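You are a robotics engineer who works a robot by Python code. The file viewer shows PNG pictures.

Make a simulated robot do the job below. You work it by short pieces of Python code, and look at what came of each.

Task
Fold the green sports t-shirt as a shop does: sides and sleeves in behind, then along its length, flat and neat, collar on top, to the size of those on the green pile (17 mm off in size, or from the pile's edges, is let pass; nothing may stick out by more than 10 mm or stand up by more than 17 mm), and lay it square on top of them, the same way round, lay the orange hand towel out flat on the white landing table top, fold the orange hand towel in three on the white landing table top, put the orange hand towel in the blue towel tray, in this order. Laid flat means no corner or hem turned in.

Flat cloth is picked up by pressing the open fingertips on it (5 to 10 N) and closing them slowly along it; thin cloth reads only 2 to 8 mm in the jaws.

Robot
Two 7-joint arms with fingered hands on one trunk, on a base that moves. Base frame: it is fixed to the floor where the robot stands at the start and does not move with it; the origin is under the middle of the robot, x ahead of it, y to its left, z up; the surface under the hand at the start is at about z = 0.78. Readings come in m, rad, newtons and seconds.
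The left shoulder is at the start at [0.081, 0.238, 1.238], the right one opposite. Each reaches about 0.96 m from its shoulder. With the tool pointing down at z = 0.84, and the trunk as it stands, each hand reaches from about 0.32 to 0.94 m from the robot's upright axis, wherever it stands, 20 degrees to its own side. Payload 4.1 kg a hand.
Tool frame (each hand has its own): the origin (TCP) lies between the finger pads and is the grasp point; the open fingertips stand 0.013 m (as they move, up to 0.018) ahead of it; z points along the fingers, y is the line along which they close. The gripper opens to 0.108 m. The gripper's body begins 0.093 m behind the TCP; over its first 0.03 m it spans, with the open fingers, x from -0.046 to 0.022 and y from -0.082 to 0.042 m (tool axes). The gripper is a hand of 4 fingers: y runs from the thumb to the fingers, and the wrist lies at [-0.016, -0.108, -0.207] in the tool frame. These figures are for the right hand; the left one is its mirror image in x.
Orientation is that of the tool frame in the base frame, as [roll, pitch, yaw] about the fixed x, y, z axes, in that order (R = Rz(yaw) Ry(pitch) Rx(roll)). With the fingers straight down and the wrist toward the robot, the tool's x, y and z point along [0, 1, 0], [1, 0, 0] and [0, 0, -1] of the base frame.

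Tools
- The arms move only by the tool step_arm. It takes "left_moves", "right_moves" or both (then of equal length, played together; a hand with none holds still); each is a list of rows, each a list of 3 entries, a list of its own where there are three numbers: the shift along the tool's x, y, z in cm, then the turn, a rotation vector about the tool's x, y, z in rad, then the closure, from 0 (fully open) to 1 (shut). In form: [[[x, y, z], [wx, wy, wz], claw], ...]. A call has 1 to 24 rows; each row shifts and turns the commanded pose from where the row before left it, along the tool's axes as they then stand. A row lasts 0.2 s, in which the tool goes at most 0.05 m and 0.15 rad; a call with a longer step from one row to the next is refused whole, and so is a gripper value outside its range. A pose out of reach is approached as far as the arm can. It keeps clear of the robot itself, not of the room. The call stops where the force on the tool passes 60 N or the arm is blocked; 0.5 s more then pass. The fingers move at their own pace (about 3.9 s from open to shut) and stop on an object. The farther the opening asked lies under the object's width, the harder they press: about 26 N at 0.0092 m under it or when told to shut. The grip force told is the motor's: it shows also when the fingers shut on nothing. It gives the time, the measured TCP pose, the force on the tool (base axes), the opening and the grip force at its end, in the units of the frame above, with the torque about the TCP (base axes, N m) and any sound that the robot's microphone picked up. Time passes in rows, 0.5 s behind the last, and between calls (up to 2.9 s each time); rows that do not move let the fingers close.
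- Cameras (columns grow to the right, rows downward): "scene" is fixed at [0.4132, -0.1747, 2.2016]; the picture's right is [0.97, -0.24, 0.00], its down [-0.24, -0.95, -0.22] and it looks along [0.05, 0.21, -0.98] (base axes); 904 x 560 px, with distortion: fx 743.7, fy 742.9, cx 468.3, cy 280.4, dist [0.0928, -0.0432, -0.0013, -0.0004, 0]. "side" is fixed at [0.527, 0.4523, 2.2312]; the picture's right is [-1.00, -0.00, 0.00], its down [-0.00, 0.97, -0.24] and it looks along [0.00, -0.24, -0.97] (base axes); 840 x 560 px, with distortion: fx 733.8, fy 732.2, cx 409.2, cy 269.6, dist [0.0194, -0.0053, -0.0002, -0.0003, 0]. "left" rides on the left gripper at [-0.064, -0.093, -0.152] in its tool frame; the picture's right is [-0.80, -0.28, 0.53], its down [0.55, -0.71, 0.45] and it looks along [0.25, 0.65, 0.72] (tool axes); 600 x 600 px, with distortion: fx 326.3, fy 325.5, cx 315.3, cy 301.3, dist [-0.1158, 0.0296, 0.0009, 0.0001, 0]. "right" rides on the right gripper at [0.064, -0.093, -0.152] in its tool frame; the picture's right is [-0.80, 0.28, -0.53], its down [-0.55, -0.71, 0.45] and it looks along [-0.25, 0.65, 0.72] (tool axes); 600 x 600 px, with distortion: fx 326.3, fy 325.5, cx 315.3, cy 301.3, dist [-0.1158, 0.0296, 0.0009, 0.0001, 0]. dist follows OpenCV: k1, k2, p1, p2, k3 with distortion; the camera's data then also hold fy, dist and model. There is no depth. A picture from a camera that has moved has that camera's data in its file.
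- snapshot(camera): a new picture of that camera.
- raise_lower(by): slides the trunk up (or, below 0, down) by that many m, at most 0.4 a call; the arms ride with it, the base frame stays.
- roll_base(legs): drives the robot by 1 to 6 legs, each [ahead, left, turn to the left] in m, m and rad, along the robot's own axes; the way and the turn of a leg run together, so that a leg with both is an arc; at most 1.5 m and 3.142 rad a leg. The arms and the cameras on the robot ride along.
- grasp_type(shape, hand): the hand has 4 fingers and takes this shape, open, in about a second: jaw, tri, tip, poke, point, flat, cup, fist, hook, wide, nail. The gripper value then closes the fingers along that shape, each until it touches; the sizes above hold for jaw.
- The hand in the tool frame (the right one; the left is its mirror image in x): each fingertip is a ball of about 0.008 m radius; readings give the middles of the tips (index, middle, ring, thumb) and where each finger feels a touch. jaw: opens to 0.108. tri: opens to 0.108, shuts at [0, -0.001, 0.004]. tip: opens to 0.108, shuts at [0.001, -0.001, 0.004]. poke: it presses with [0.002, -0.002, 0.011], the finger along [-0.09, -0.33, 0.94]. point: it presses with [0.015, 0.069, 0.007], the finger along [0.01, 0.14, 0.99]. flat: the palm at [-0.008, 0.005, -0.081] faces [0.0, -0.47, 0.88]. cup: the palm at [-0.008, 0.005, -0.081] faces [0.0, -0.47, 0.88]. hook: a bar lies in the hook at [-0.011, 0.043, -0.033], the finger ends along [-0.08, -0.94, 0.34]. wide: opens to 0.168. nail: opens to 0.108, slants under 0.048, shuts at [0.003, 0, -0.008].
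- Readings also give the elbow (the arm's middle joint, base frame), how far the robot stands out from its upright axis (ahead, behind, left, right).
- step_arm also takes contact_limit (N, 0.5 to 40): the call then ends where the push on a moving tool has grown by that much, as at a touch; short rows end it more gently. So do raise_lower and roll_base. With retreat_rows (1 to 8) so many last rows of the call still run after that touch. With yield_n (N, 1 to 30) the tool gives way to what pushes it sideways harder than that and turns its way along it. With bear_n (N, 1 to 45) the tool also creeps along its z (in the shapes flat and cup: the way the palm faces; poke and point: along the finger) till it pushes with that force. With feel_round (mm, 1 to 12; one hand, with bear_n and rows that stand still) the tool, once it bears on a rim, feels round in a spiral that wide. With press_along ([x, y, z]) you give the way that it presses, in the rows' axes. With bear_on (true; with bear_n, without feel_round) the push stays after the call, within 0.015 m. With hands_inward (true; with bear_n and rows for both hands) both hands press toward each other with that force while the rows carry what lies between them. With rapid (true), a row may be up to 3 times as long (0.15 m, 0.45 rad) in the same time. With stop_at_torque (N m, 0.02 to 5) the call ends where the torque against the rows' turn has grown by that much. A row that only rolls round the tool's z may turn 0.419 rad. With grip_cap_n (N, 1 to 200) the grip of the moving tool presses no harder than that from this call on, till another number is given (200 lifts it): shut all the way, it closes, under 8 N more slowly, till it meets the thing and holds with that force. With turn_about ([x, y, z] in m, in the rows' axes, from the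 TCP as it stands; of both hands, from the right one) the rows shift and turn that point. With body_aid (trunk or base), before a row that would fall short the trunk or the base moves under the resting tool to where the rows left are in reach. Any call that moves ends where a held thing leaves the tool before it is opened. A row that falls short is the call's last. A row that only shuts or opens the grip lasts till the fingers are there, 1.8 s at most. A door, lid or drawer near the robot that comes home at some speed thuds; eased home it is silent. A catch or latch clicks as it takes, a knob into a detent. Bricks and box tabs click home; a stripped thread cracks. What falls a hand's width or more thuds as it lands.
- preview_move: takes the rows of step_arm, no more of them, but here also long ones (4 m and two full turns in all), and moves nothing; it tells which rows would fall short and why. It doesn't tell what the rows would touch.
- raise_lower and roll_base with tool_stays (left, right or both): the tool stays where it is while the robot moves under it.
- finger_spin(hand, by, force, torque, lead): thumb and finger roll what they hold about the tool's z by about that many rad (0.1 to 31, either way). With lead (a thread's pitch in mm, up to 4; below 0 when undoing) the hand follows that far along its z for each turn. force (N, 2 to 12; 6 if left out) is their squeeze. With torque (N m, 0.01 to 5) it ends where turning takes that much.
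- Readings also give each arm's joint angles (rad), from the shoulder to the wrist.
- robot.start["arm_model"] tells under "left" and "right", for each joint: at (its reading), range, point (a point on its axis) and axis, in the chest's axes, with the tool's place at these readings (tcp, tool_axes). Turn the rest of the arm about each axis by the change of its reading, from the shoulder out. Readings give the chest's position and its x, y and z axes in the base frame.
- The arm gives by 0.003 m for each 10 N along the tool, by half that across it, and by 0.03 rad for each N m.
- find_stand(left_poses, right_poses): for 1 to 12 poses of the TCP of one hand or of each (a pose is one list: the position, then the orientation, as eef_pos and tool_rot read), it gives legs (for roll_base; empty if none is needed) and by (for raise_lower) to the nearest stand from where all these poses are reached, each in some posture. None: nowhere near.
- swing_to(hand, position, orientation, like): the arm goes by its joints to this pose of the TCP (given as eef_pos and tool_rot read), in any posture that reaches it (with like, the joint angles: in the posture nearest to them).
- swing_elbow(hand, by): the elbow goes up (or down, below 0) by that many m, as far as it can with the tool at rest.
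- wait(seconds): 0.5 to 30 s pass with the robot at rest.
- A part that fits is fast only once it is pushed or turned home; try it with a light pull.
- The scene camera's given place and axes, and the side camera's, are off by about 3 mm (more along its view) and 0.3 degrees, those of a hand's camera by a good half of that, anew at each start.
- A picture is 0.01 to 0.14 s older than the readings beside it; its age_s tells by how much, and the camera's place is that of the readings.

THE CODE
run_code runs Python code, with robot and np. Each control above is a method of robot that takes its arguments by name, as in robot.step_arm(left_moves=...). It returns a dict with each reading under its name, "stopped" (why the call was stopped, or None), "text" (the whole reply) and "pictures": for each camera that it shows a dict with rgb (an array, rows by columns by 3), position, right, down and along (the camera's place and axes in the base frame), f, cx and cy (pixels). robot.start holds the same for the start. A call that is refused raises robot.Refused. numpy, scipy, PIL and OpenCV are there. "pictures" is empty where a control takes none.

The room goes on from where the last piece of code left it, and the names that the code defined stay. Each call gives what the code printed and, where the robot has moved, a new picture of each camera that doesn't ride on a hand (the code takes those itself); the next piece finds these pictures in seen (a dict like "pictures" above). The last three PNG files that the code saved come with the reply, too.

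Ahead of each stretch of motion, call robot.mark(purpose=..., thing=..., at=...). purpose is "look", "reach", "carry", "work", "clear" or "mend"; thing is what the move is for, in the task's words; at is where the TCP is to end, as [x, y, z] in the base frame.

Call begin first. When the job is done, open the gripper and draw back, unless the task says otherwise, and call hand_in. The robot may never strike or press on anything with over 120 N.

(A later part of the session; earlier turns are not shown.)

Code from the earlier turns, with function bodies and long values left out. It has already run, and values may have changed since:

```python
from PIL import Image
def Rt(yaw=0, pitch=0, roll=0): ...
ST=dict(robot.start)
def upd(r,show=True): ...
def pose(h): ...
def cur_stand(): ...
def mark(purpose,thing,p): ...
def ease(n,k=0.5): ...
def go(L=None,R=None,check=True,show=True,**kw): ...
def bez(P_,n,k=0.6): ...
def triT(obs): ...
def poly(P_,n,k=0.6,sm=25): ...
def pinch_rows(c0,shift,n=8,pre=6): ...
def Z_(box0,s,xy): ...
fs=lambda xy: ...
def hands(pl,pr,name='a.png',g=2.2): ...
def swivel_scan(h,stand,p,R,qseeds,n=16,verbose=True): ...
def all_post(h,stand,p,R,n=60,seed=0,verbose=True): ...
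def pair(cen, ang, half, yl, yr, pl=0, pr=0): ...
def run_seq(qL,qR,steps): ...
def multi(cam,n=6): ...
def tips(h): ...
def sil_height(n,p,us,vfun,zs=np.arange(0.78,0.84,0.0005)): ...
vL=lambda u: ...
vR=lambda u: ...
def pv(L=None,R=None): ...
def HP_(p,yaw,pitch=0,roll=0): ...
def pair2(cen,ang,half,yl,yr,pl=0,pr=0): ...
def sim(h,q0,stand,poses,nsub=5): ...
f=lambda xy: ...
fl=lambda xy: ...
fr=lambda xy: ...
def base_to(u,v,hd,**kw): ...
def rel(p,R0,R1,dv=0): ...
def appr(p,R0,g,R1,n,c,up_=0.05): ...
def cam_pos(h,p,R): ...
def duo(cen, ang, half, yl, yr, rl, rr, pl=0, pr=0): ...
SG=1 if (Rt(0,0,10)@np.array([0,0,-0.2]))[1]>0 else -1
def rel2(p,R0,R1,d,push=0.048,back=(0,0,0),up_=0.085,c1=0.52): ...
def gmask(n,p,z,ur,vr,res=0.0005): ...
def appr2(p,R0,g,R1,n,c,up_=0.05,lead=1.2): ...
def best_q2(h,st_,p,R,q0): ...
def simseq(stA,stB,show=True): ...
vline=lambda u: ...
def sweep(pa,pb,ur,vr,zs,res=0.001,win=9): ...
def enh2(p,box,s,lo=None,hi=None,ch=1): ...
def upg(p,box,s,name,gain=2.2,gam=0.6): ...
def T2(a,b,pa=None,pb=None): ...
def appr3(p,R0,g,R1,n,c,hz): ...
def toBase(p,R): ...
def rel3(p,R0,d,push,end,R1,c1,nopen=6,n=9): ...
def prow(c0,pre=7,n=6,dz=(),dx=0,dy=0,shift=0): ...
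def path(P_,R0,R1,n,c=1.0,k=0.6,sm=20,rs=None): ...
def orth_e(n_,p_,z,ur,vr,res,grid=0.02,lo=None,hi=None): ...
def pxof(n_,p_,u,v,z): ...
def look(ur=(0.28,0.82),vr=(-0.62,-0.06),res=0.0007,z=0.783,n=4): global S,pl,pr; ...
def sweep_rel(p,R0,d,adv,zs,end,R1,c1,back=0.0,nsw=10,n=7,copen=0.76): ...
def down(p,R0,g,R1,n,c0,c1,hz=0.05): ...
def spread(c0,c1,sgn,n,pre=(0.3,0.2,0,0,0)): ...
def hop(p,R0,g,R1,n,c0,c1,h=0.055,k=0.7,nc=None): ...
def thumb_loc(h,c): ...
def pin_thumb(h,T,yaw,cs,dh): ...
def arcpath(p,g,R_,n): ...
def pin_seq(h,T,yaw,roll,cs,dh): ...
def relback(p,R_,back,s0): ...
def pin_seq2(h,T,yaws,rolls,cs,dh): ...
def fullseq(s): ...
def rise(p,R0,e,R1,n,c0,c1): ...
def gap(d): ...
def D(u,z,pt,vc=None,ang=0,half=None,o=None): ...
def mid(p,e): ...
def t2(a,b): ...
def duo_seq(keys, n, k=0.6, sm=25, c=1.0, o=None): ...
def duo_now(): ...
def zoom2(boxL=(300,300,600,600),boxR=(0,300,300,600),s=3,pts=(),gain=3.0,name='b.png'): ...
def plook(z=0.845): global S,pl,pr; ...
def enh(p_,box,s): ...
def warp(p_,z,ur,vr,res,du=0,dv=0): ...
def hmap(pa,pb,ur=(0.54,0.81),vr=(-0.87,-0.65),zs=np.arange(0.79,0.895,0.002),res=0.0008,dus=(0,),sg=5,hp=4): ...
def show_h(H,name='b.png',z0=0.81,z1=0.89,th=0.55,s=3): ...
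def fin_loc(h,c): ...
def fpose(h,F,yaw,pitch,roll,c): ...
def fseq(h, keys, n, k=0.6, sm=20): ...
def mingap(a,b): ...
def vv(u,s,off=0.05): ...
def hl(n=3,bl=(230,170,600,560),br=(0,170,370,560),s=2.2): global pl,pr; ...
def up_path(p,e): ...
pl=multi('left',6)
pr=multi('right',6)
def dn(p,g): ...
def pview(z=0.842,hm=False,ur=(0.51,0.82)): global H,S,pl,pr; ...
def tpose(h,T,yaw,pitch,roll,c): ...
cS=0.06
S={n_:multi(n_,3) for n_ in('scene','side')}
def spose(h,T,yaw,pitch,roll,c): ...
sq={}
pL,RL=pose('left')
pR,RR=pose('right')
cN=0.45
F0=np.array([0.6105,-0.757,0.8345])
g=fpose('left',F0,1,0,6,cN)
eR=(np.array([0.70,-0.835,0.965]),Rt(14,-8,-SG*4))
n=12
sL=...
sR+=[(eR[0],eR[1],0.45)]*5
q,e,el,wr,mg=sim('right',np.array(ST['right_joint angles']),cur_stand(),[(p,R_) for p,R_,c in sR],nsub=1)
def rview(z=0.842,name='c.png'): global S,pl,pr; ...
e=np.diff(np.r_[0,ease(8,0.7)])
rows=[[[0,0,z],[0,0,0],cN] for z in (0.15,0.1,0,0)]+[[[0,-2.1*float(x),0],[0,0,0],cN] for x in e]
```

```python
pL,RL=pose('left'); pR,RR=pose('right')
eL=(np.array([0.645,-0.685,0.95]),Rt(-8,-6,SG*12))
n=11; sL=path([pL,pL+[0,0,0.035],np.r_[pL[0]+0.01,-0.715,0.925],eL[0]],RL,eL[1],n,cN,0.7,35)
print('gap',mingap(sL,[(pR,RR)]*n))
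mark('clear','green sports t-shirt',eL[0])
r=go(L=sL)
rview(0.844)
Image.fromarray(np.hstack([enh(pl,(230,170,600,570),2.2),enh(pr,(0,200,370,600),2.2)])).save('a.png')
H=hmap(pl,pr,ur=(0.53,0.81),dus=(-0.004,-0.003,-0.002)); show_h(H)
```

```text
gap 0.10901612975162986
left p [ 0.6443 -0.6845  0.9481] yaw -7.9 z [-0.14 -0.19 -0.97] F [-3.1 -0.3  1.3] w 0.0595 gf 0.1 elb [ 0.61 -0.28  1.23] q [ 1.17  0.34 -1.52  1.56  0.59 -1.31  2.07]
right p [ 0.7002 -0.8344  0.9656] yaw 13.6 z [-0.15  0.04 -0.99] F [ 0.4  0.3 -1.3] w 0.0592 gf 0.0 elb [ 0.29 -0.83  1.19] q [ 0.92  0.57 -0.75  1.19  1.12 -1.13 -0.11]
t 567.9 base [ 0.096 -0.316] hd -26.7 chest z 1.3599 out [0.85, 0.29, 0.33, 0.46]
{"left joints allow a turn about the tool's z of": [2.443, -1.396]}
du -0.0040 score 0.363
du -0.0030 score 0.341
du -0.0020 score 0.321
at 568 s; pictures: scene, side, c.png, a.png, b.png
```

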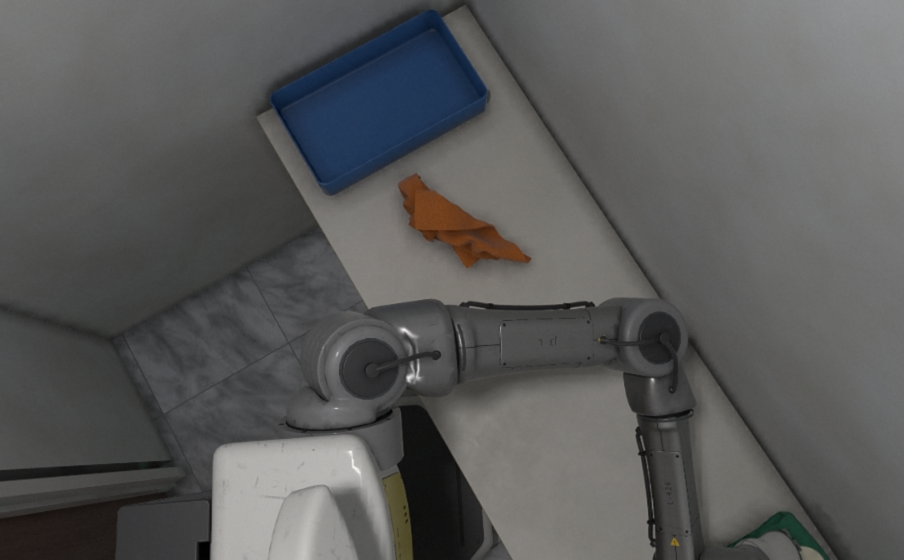

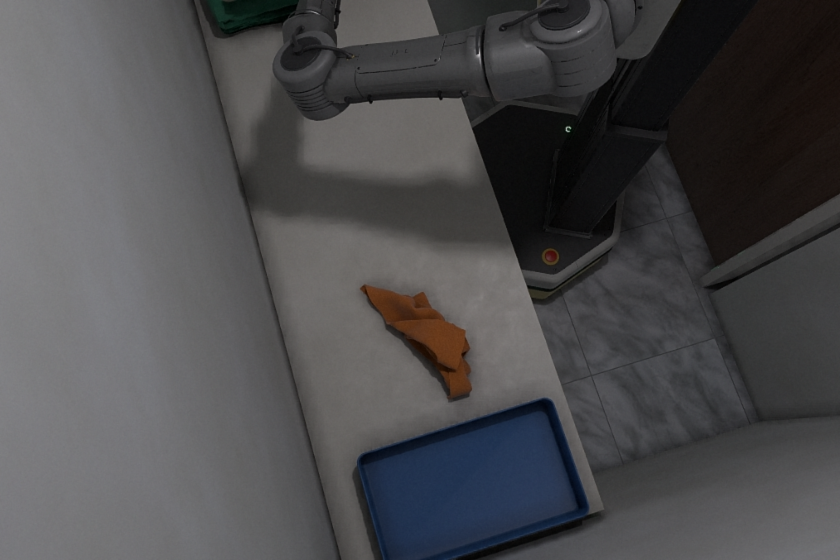

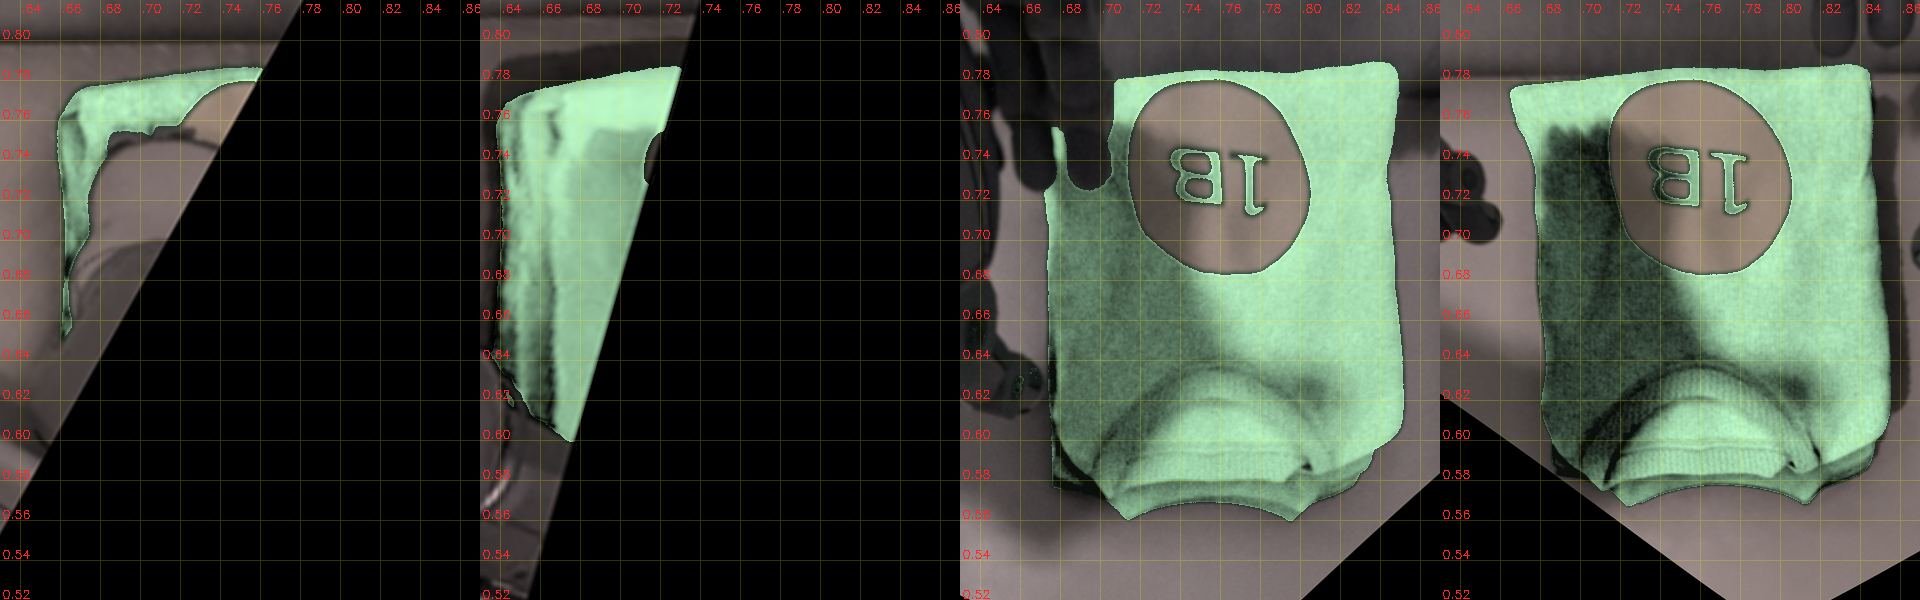

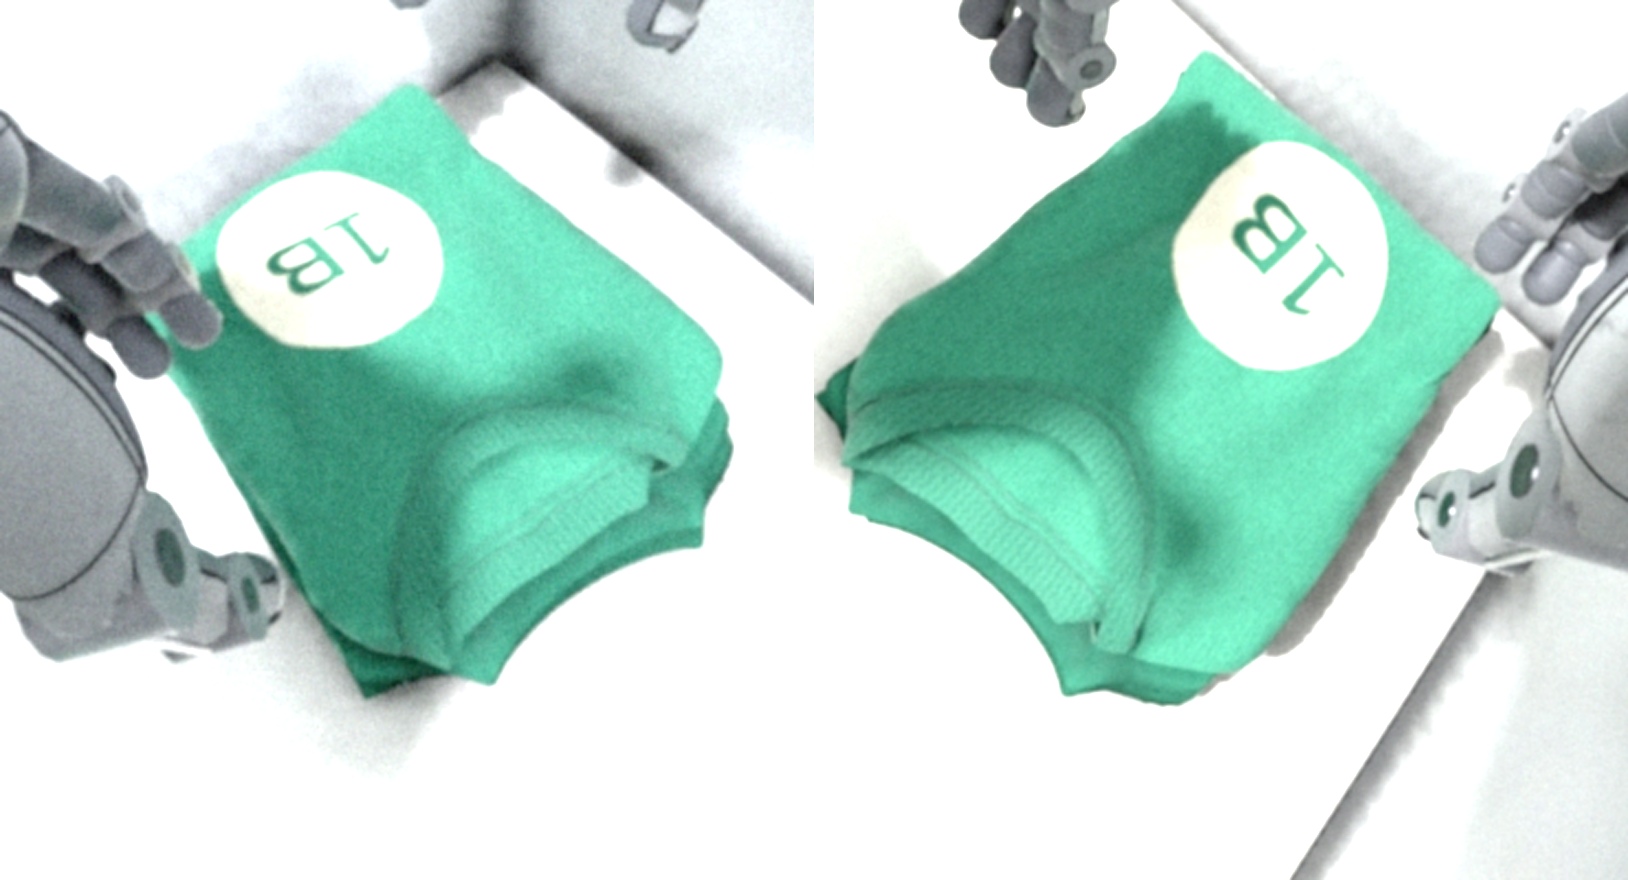

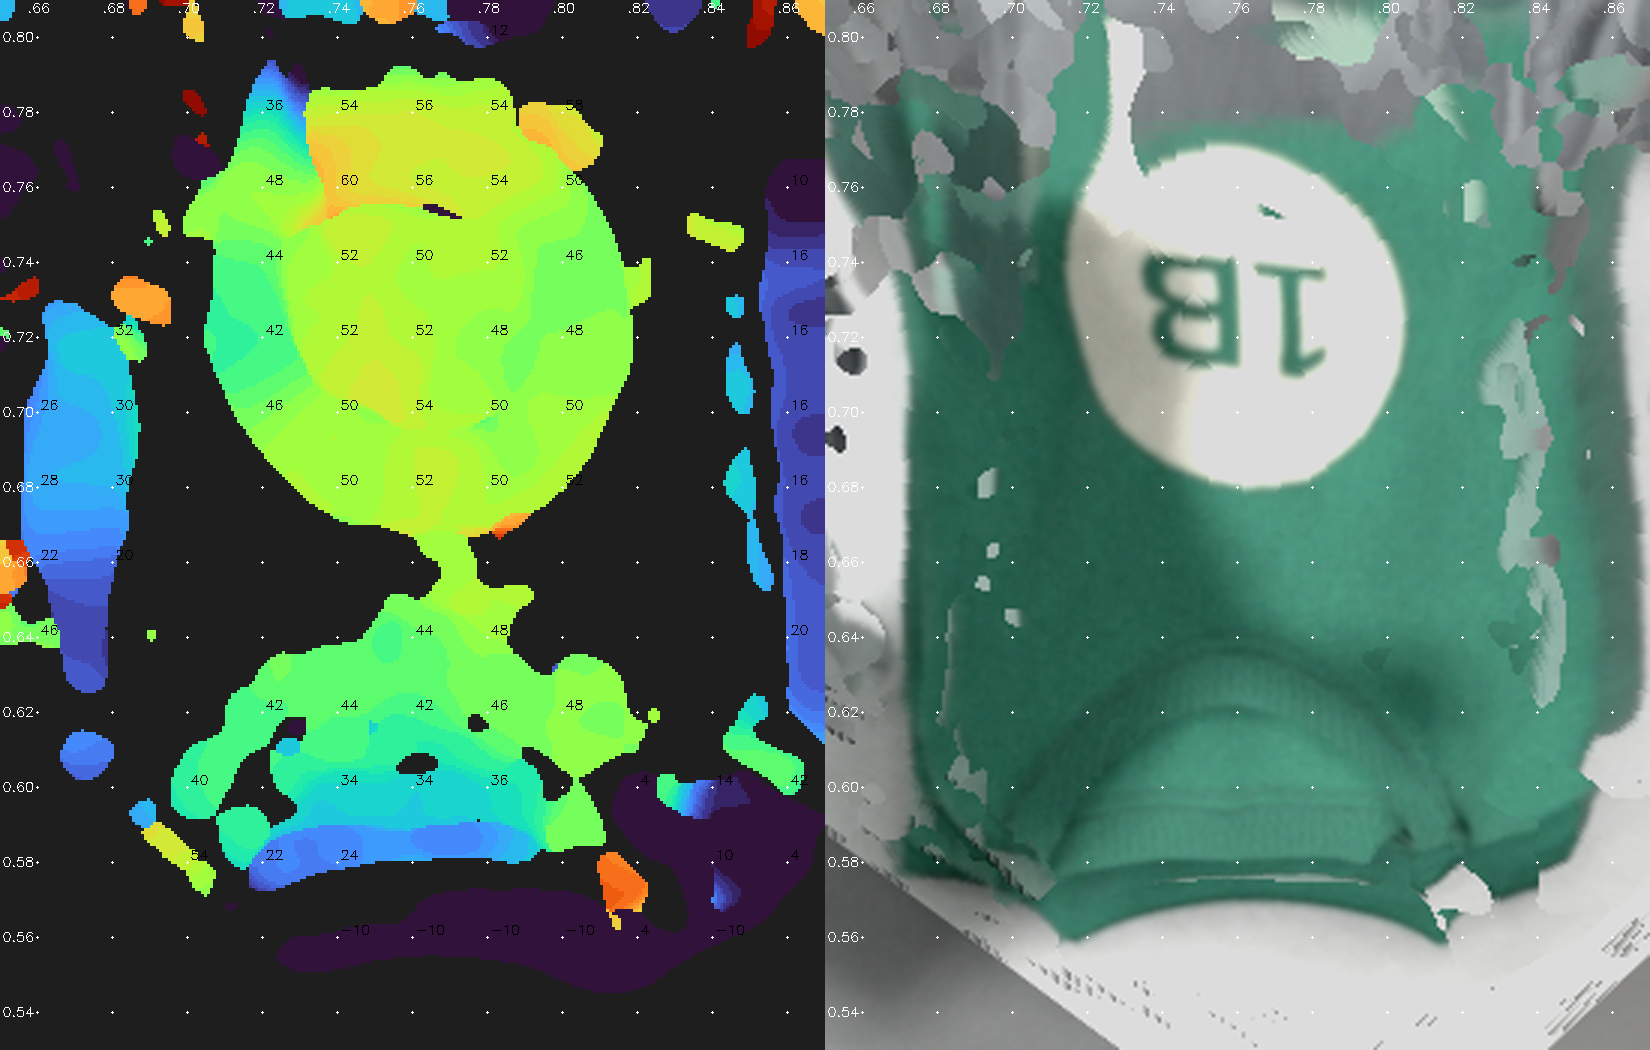

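```python
pR,RR=pose('right'); pL,RL=pose('left')
F0=np.array([0.5985,-0.776,0.8335]); g=fpose('right',F0,4,0,7,cN); print(np.round(g[0],4))
n=13
sR=path([pR,np.r_[0.62,-0.80,0.945],np.r_[g[0][:2],0.89],g[0]],RR,g[1],n,cN,0.8,45,rs=np.minimum(1,ease(n,0.6)*1.25))
q,e,el,wr,mg=sim('right',np.array(ST['right_joint angles']),cur_stand(),[(p,R_) for p,R_,c in sR],nsub=1); print('gap',mingap([(pL,RL)]*n,sR),e,np.round(el[:,1].min(),3))
mark('reach','green sports t-shirt',g[0])
if el[:,1].min()<-0.855: upd(robot.swing_elbow(hand='right',by=-0.05))
assert mingap([(pL,RL)]*n,sR)>0.05
r=go(R=sR)
print(np.round(tips('right'),4))
hl(3,(230,200,600,600),(30,120,400,520),2)
```

```text
[ 0.5602 -0.7692  0.8387]
gap 0.06867140122600118 0.0001691884963430558 -0.856
left p [ 0.6448 -0.6841  0.9479] yaw -7.9 z [-0.14 -0.19 -0.97] F [-2.4  0.1  1.3] w 0.0595 gf 0.0 elb [ 0.61 -0.28  1.23] q [ 1.17  0.33 -1.52  1.56  0.59 -1.31  2.07]
right p [ 0.7002 -0.8339  0.9653] yaw 13.6 z [-0.15  0.04 -0.99] F [ 0.3  0.9 -0.7] w 0.0592 gf 0.0 elb [ 0.3  -0.77  1.15] q [ 0.83  0.36 -0.35  1.14  0.82 -1.34 -0.28]
t 568.9 base [ 0.096 -0.316] hd -26.7 chest z 1.3605 out [0.85, 0.29, 0.33, 0.4]
left p [ 0.6445 -0.6842  0.9482] yaw -7.9 z [-0.14 -0.19 -0.97] F [-2.5  0.1  1.2] w 0.0595 gf 0.0 elb [ 0.61 -0.28  1.23] q [ 1.17  0.33 -1.52  1.55  0.6  -1.31  2.07]
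right p [ 0.5594 -0.7711  0.8394] yaw 4.2 z [-0.01  0.11 -0.99] F [ 0.5 -1.2  2.9] w 0.0592 gf 0.0 elb [ 0.13 -0.72  1.02] q [ 0.27  0.33 -0.31  1.64  0.59 -1.16 -0.12]
t 571.9 base [ 0.096 -0.316] hd -26.7 chest z 1.3603 out [0.72, 0.29, 0.33, 0.42]
{"right joints allow a turn about the tool's z of": [1.222, -2.793]}
[[ 0.5958 -0.7592  0.8364]
 [ 0.5964 -0.7783  0.8344]
 [ 0.5991 -0.795   0.8361]
 [ 0.5216 -0.7776  0.8361]]
at 572 s; pictures: scene, side, a.png
```

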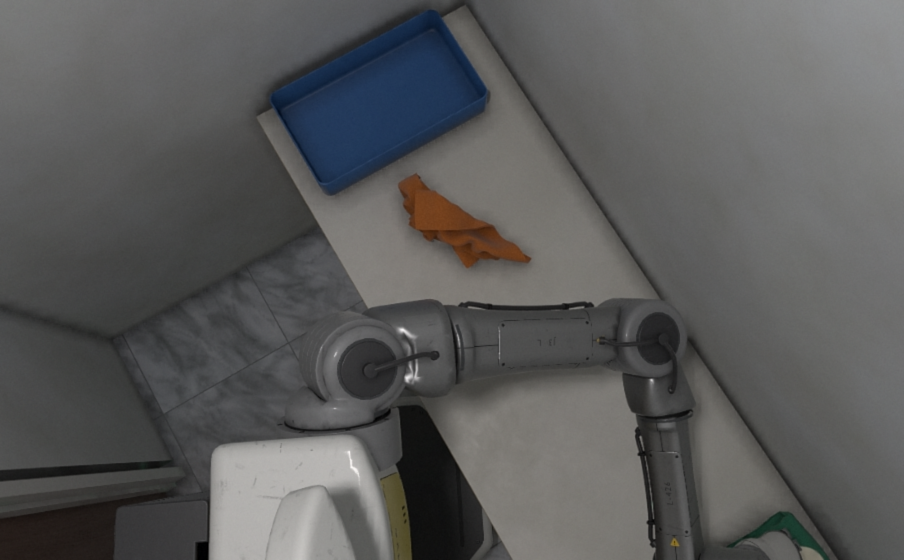

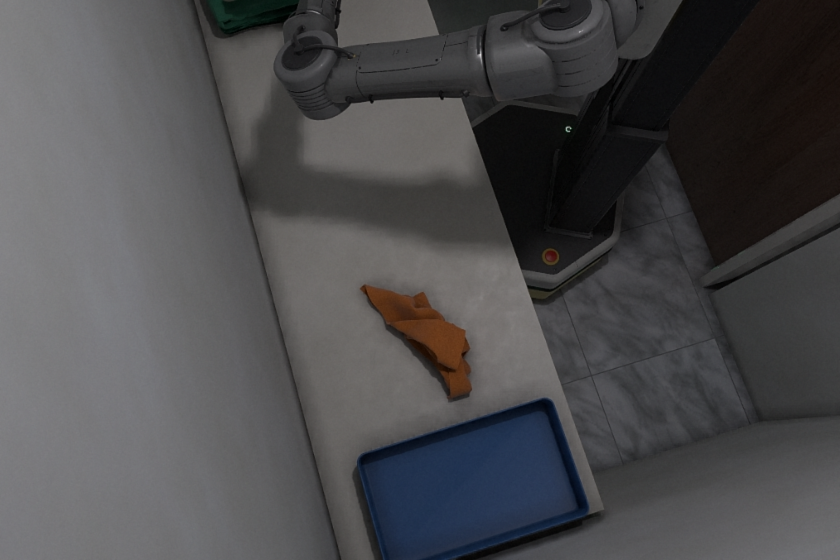

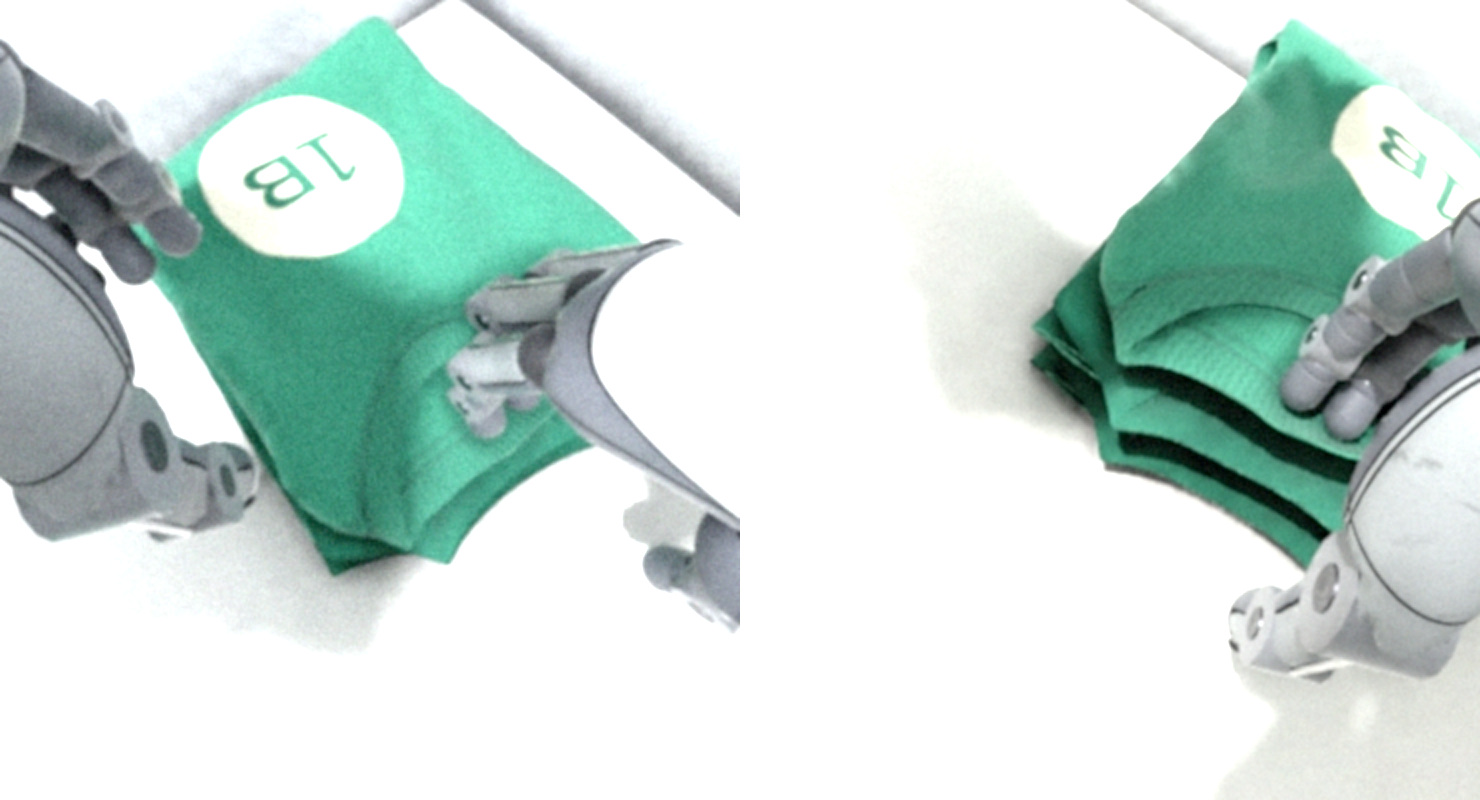

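```python
mark('work','green sports t-shirt',(0.539,-0.774,0.837))
e=np.diff(np.r_[0,ease(8,0.7)])
rows=[[[0,0,0],[0,0,0],cN]]*2+[[[-0.15*float(x),-2.0*float(x),0],[0,0,0],cN] for x in e]
r=upd(robot.step_arm(right_moves=rows,bear_n=3.5),False)
print(np.round(tips('right'),4))
pR,RR=pose('right'); pL,RL=pose('left')
eR=(np.array([0.665,-0.825,0.95]),Rt(11,-6,-SG*6))
n=12; sR=path([pR,pR+[0,0,0.035],np.r_[pR[0]+0.03,-0.80,0.915],eR[0]],RR,eR[1],n,cN,0.7,35)
print('gap',mingap([(pL,RL)]*n,sR))
mark('clear','green sports t-shirt',eR[0])
r=go(R=sR)
rview(0.844)
Image.fromarray(np.hstack([enh(pl,(230,170,600,570),2.2),enh(pr,(0,170,370,570),2.2)])).save('a.png')
H=hmap(pl,pr,ur=(0.53,0.81),dus=(-0.004,-0.003)); show_h(H)
```

```text
[[ 0.5768 -0.7624  0.8342]
 [ 0.5785 -0.7797  0.8318]
 [ 0.5806 -0.7993  0.8336]
 [ 0.5025 -0.7808  0.8334]]
gap 0.08254381040712051
left p [ 0.6446 -0.6845  0.948 ] yaw -7.9 z [-0.14 -0.19 -0.97] F [-2.4  0.1  1.1] w 0.0595 gf 0.1 elb [ 0.61 -0.28  1.23] q [ 1.17  0.33 -1.52  1.56  0.59 -1.31  2.07]
right p [ 0.6648 -0.825   0.9475] yaw 11.1 z [-0.13  0.09 -0.99] F [ 0. -1. -1.] w 0.0595 gf 0.1 elb [ 0.26 -0.78  1.11] q [ 0.7   0.39 -0.33  1.32  0.81 -1.35 -0.2 ]
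t 577.4 base [ 0.096 -0.316] hd -26.7 chest z 1.3602 out [0.82, 0.29, 0.33, 0.42]
{"right joints allow a turn about the tool's z of": [0.524, -0.873]}
du -0.0040 score 0.390
du -0.0030 score 0.382
at 577 s; pictures: scene, side, c.png, a.png, b.png
```

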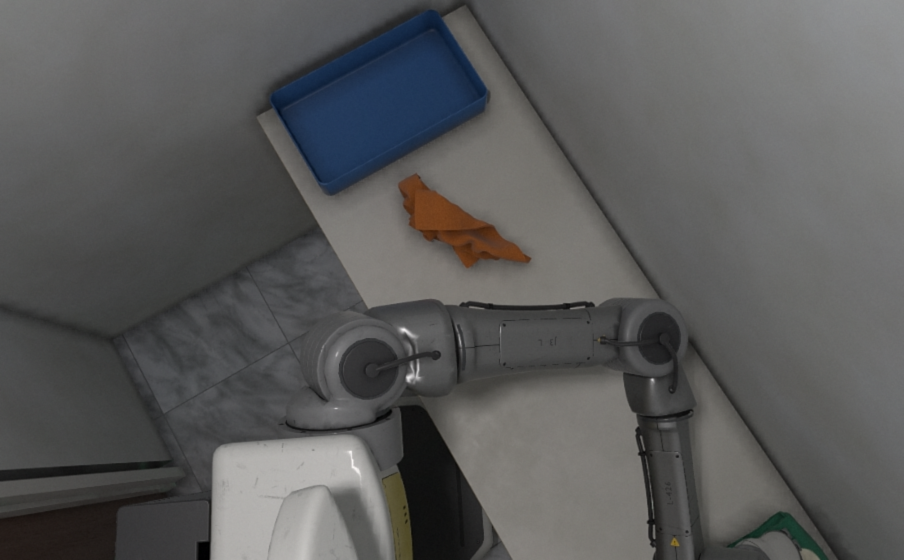

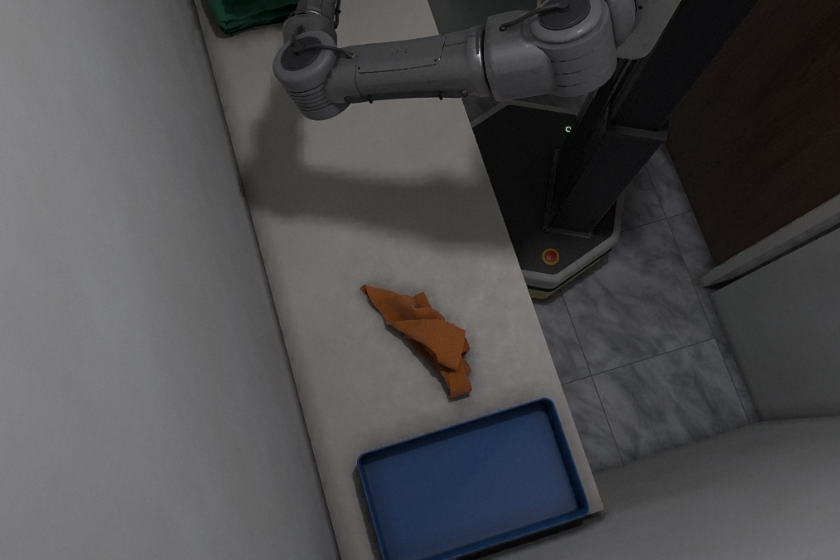

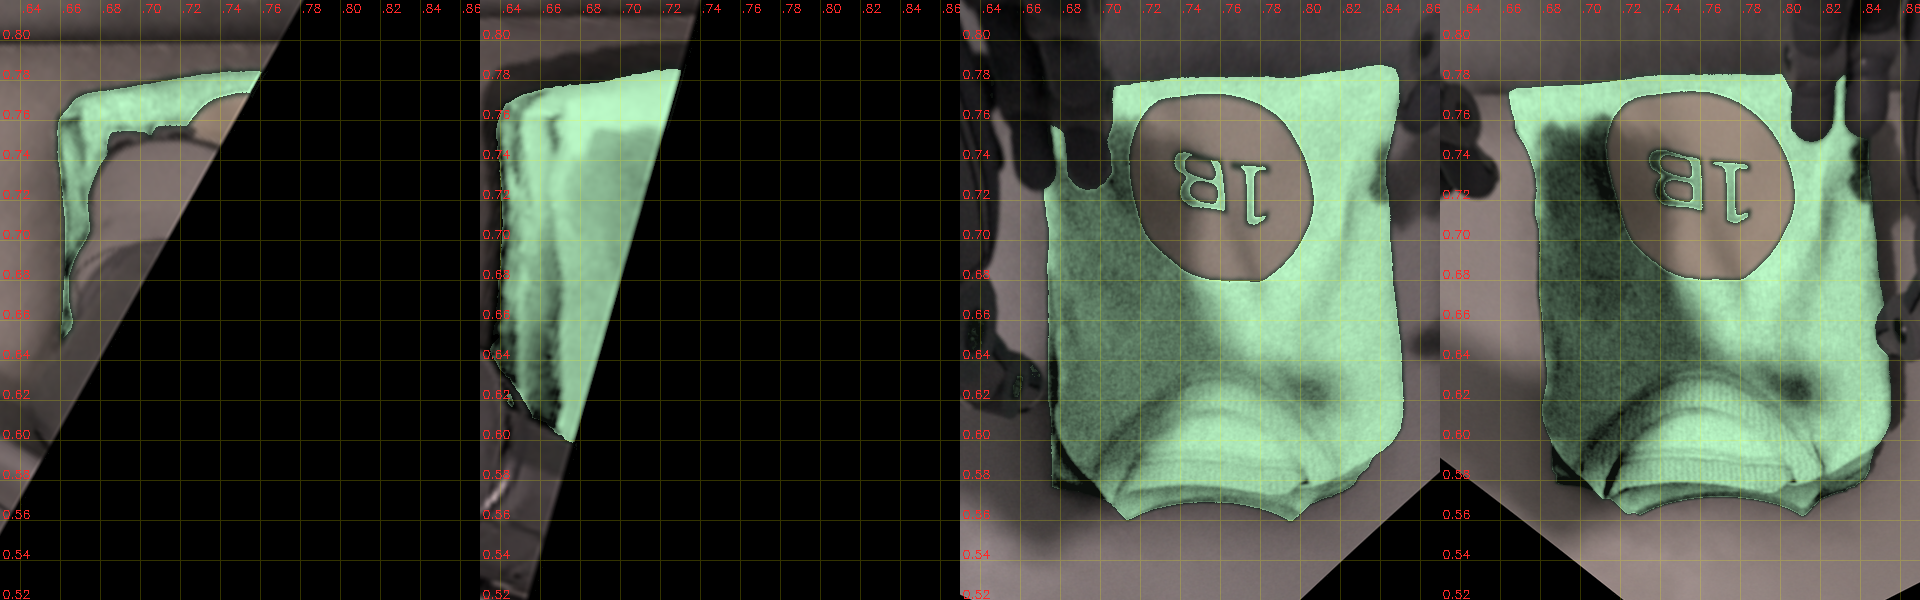

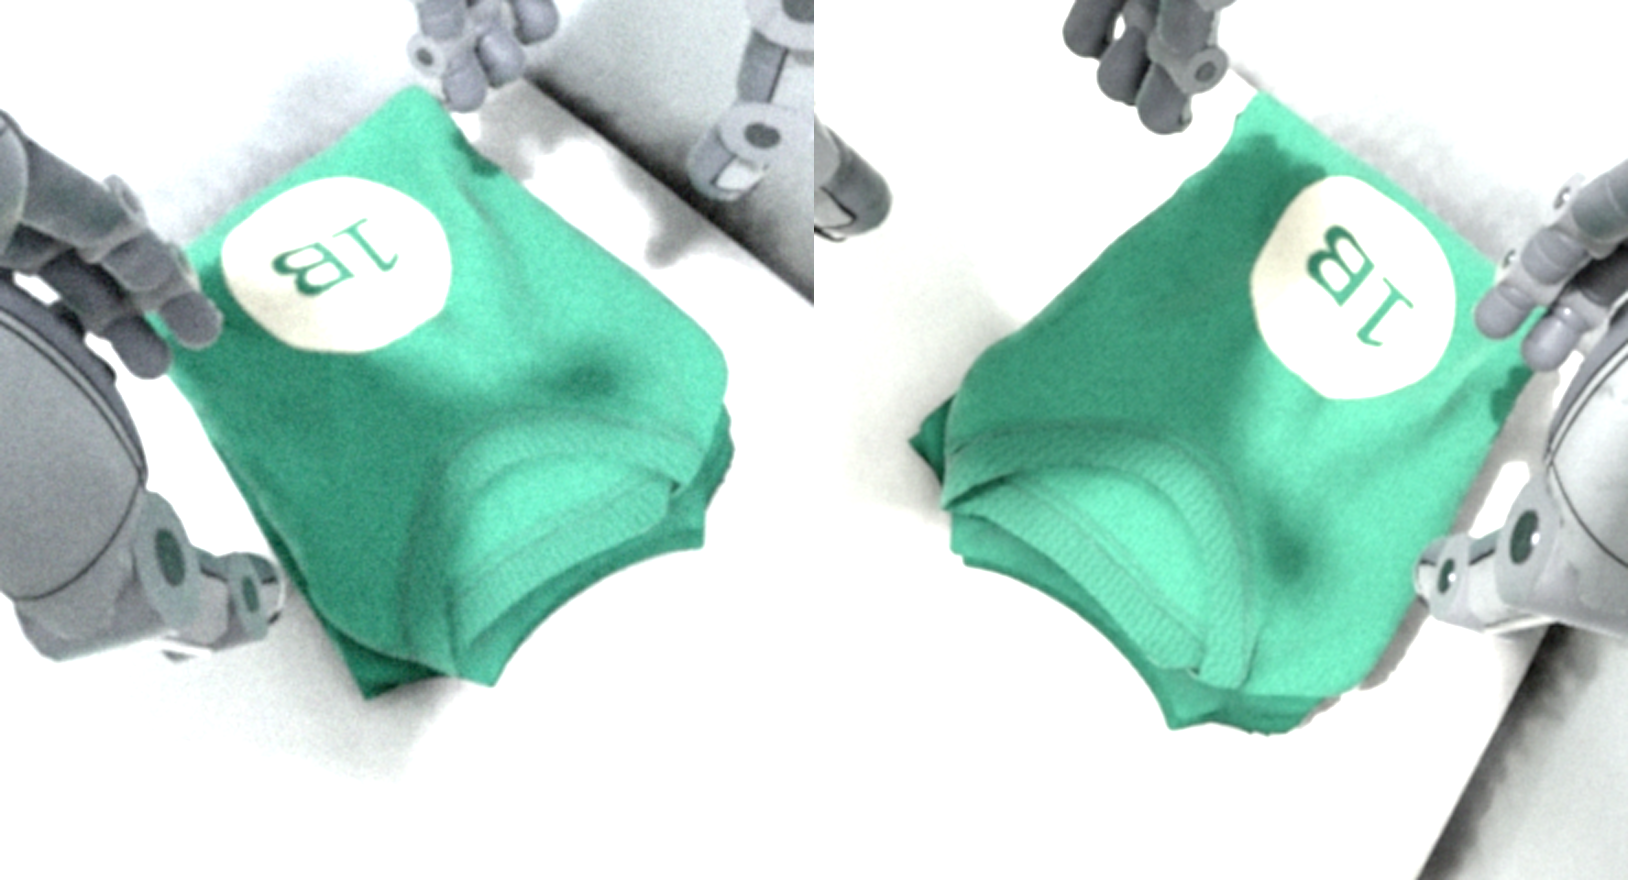

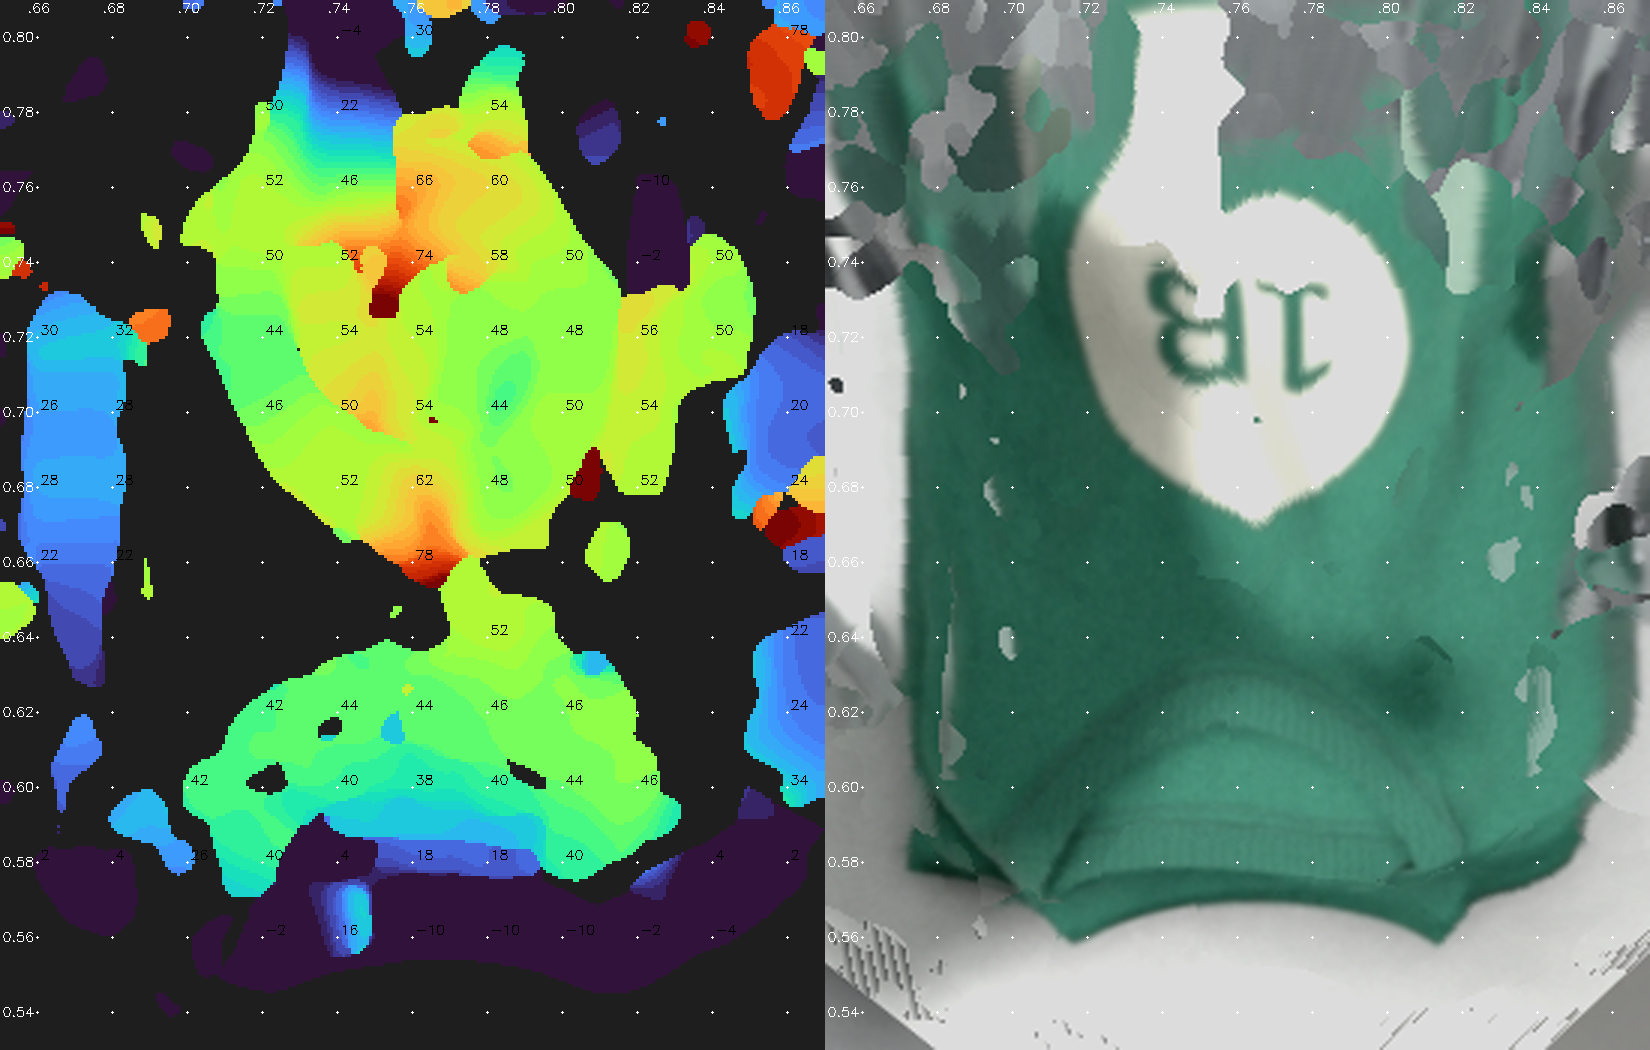

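```python
pL,RL=pose('left'); pR,RR=pose('right')
gL,gR=duo((0.691,-0.7595,0.8455),2,0.054,-7,4,12,7,2.6,2.6)
n=11; cs=np.maximum(cS,cN-0.053*np.arange(1,n+1))
sL=path(dn(pL,gL[0]),RL,gL[1],n,cs,0.7,40,rs=np.minimum(1,ease(n,0.6)*1.3)); sR=path(dn(pR,gR[0]),RR,gR[1],n,cs,0.7,40,rs=np.minimum(1,ease(n,0.6)*1.3))
print('gap',mingap(sL,sR))
mark('reach','green sports t-shirt',gR[0])
r=go(L=sL,R=sR,show=False)
e=np.diff(np.r_[0,ease(11,0.7)]); dvec=np.array([-0.046,-0.0012,0])
rows={}
for h in('left','right'):
    d=pose(h)[1].T@dvec*100
    rows[h]=[[[0,0,z],[0,0,0],cS] for z in (0.15,0.05,0)]+[[[float(x*d[0]),float(x*d[1]),float(x*d[2])],[0,0,0],cS] for x in e]
mark('work','green sports t-shirt',gR[0]+dvec)
r=upd(robot.step_arm(left_moves=rows['left'],right_moves=rows['right'],bear_n=3.5))
print(np.round(tips('left'),4)); print(np.round(tips('right'),4))
pview(0.842,ur=(0.49,0.80))
hl(3,(230,200,600,600),(0,200,370,600))
```

```text
gap 0.05165070145727436
left p [ 0.6439 -0.7079  0.8421] yaw -5.2 z [ 0.02 -0.21 -0.98] F [ 1.1 -0.1  2.6] w 0.1015 gf 0.0 elb [ 0.55 -0.32  1.16] q [ 1.02  0.12 -1.63  1.18  0.32 -1.2   2.17]
right p [ 0.6487 -0.8136  0.8399] yaw 5.8 z [ 0.04  0.12 -0.99] F [2.  0.2 3.4] w 0.1011 gf 0.0 elb [ 0.21 -0.74  1.06] q [ 0.51  0.33 -0.31  1.27  0.75 -1.   -0.27]
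t 583.4 base [ 0.096 -0.316] hd -26.7 chest z 1.3613 out [0.8, 0.29, 0.31, 0.41]
{"left joints allow a turn about the tool's z of": [2.094, -0.698], "right joints allow a turn about the tool's z of": [0.175, -0.873]}
[[ 0.7018 -0.7226  0.8422]
 [ 0.7035 -0.705   0.84  ]
 [ 0.7054 -0.6866  0.8388]
 [ 0.5869 -0.6967  0.8349]]
[[ 0.7064 -0.798   0.84  ]
 [ 0.7094 -0.8172  0.8381]
 [ 0.7116 -0.8343  0.8387]
 [ 0.5917 -0.826   0.8331]]
at 585 s; pictures: scene, side, c.png, a.png
```

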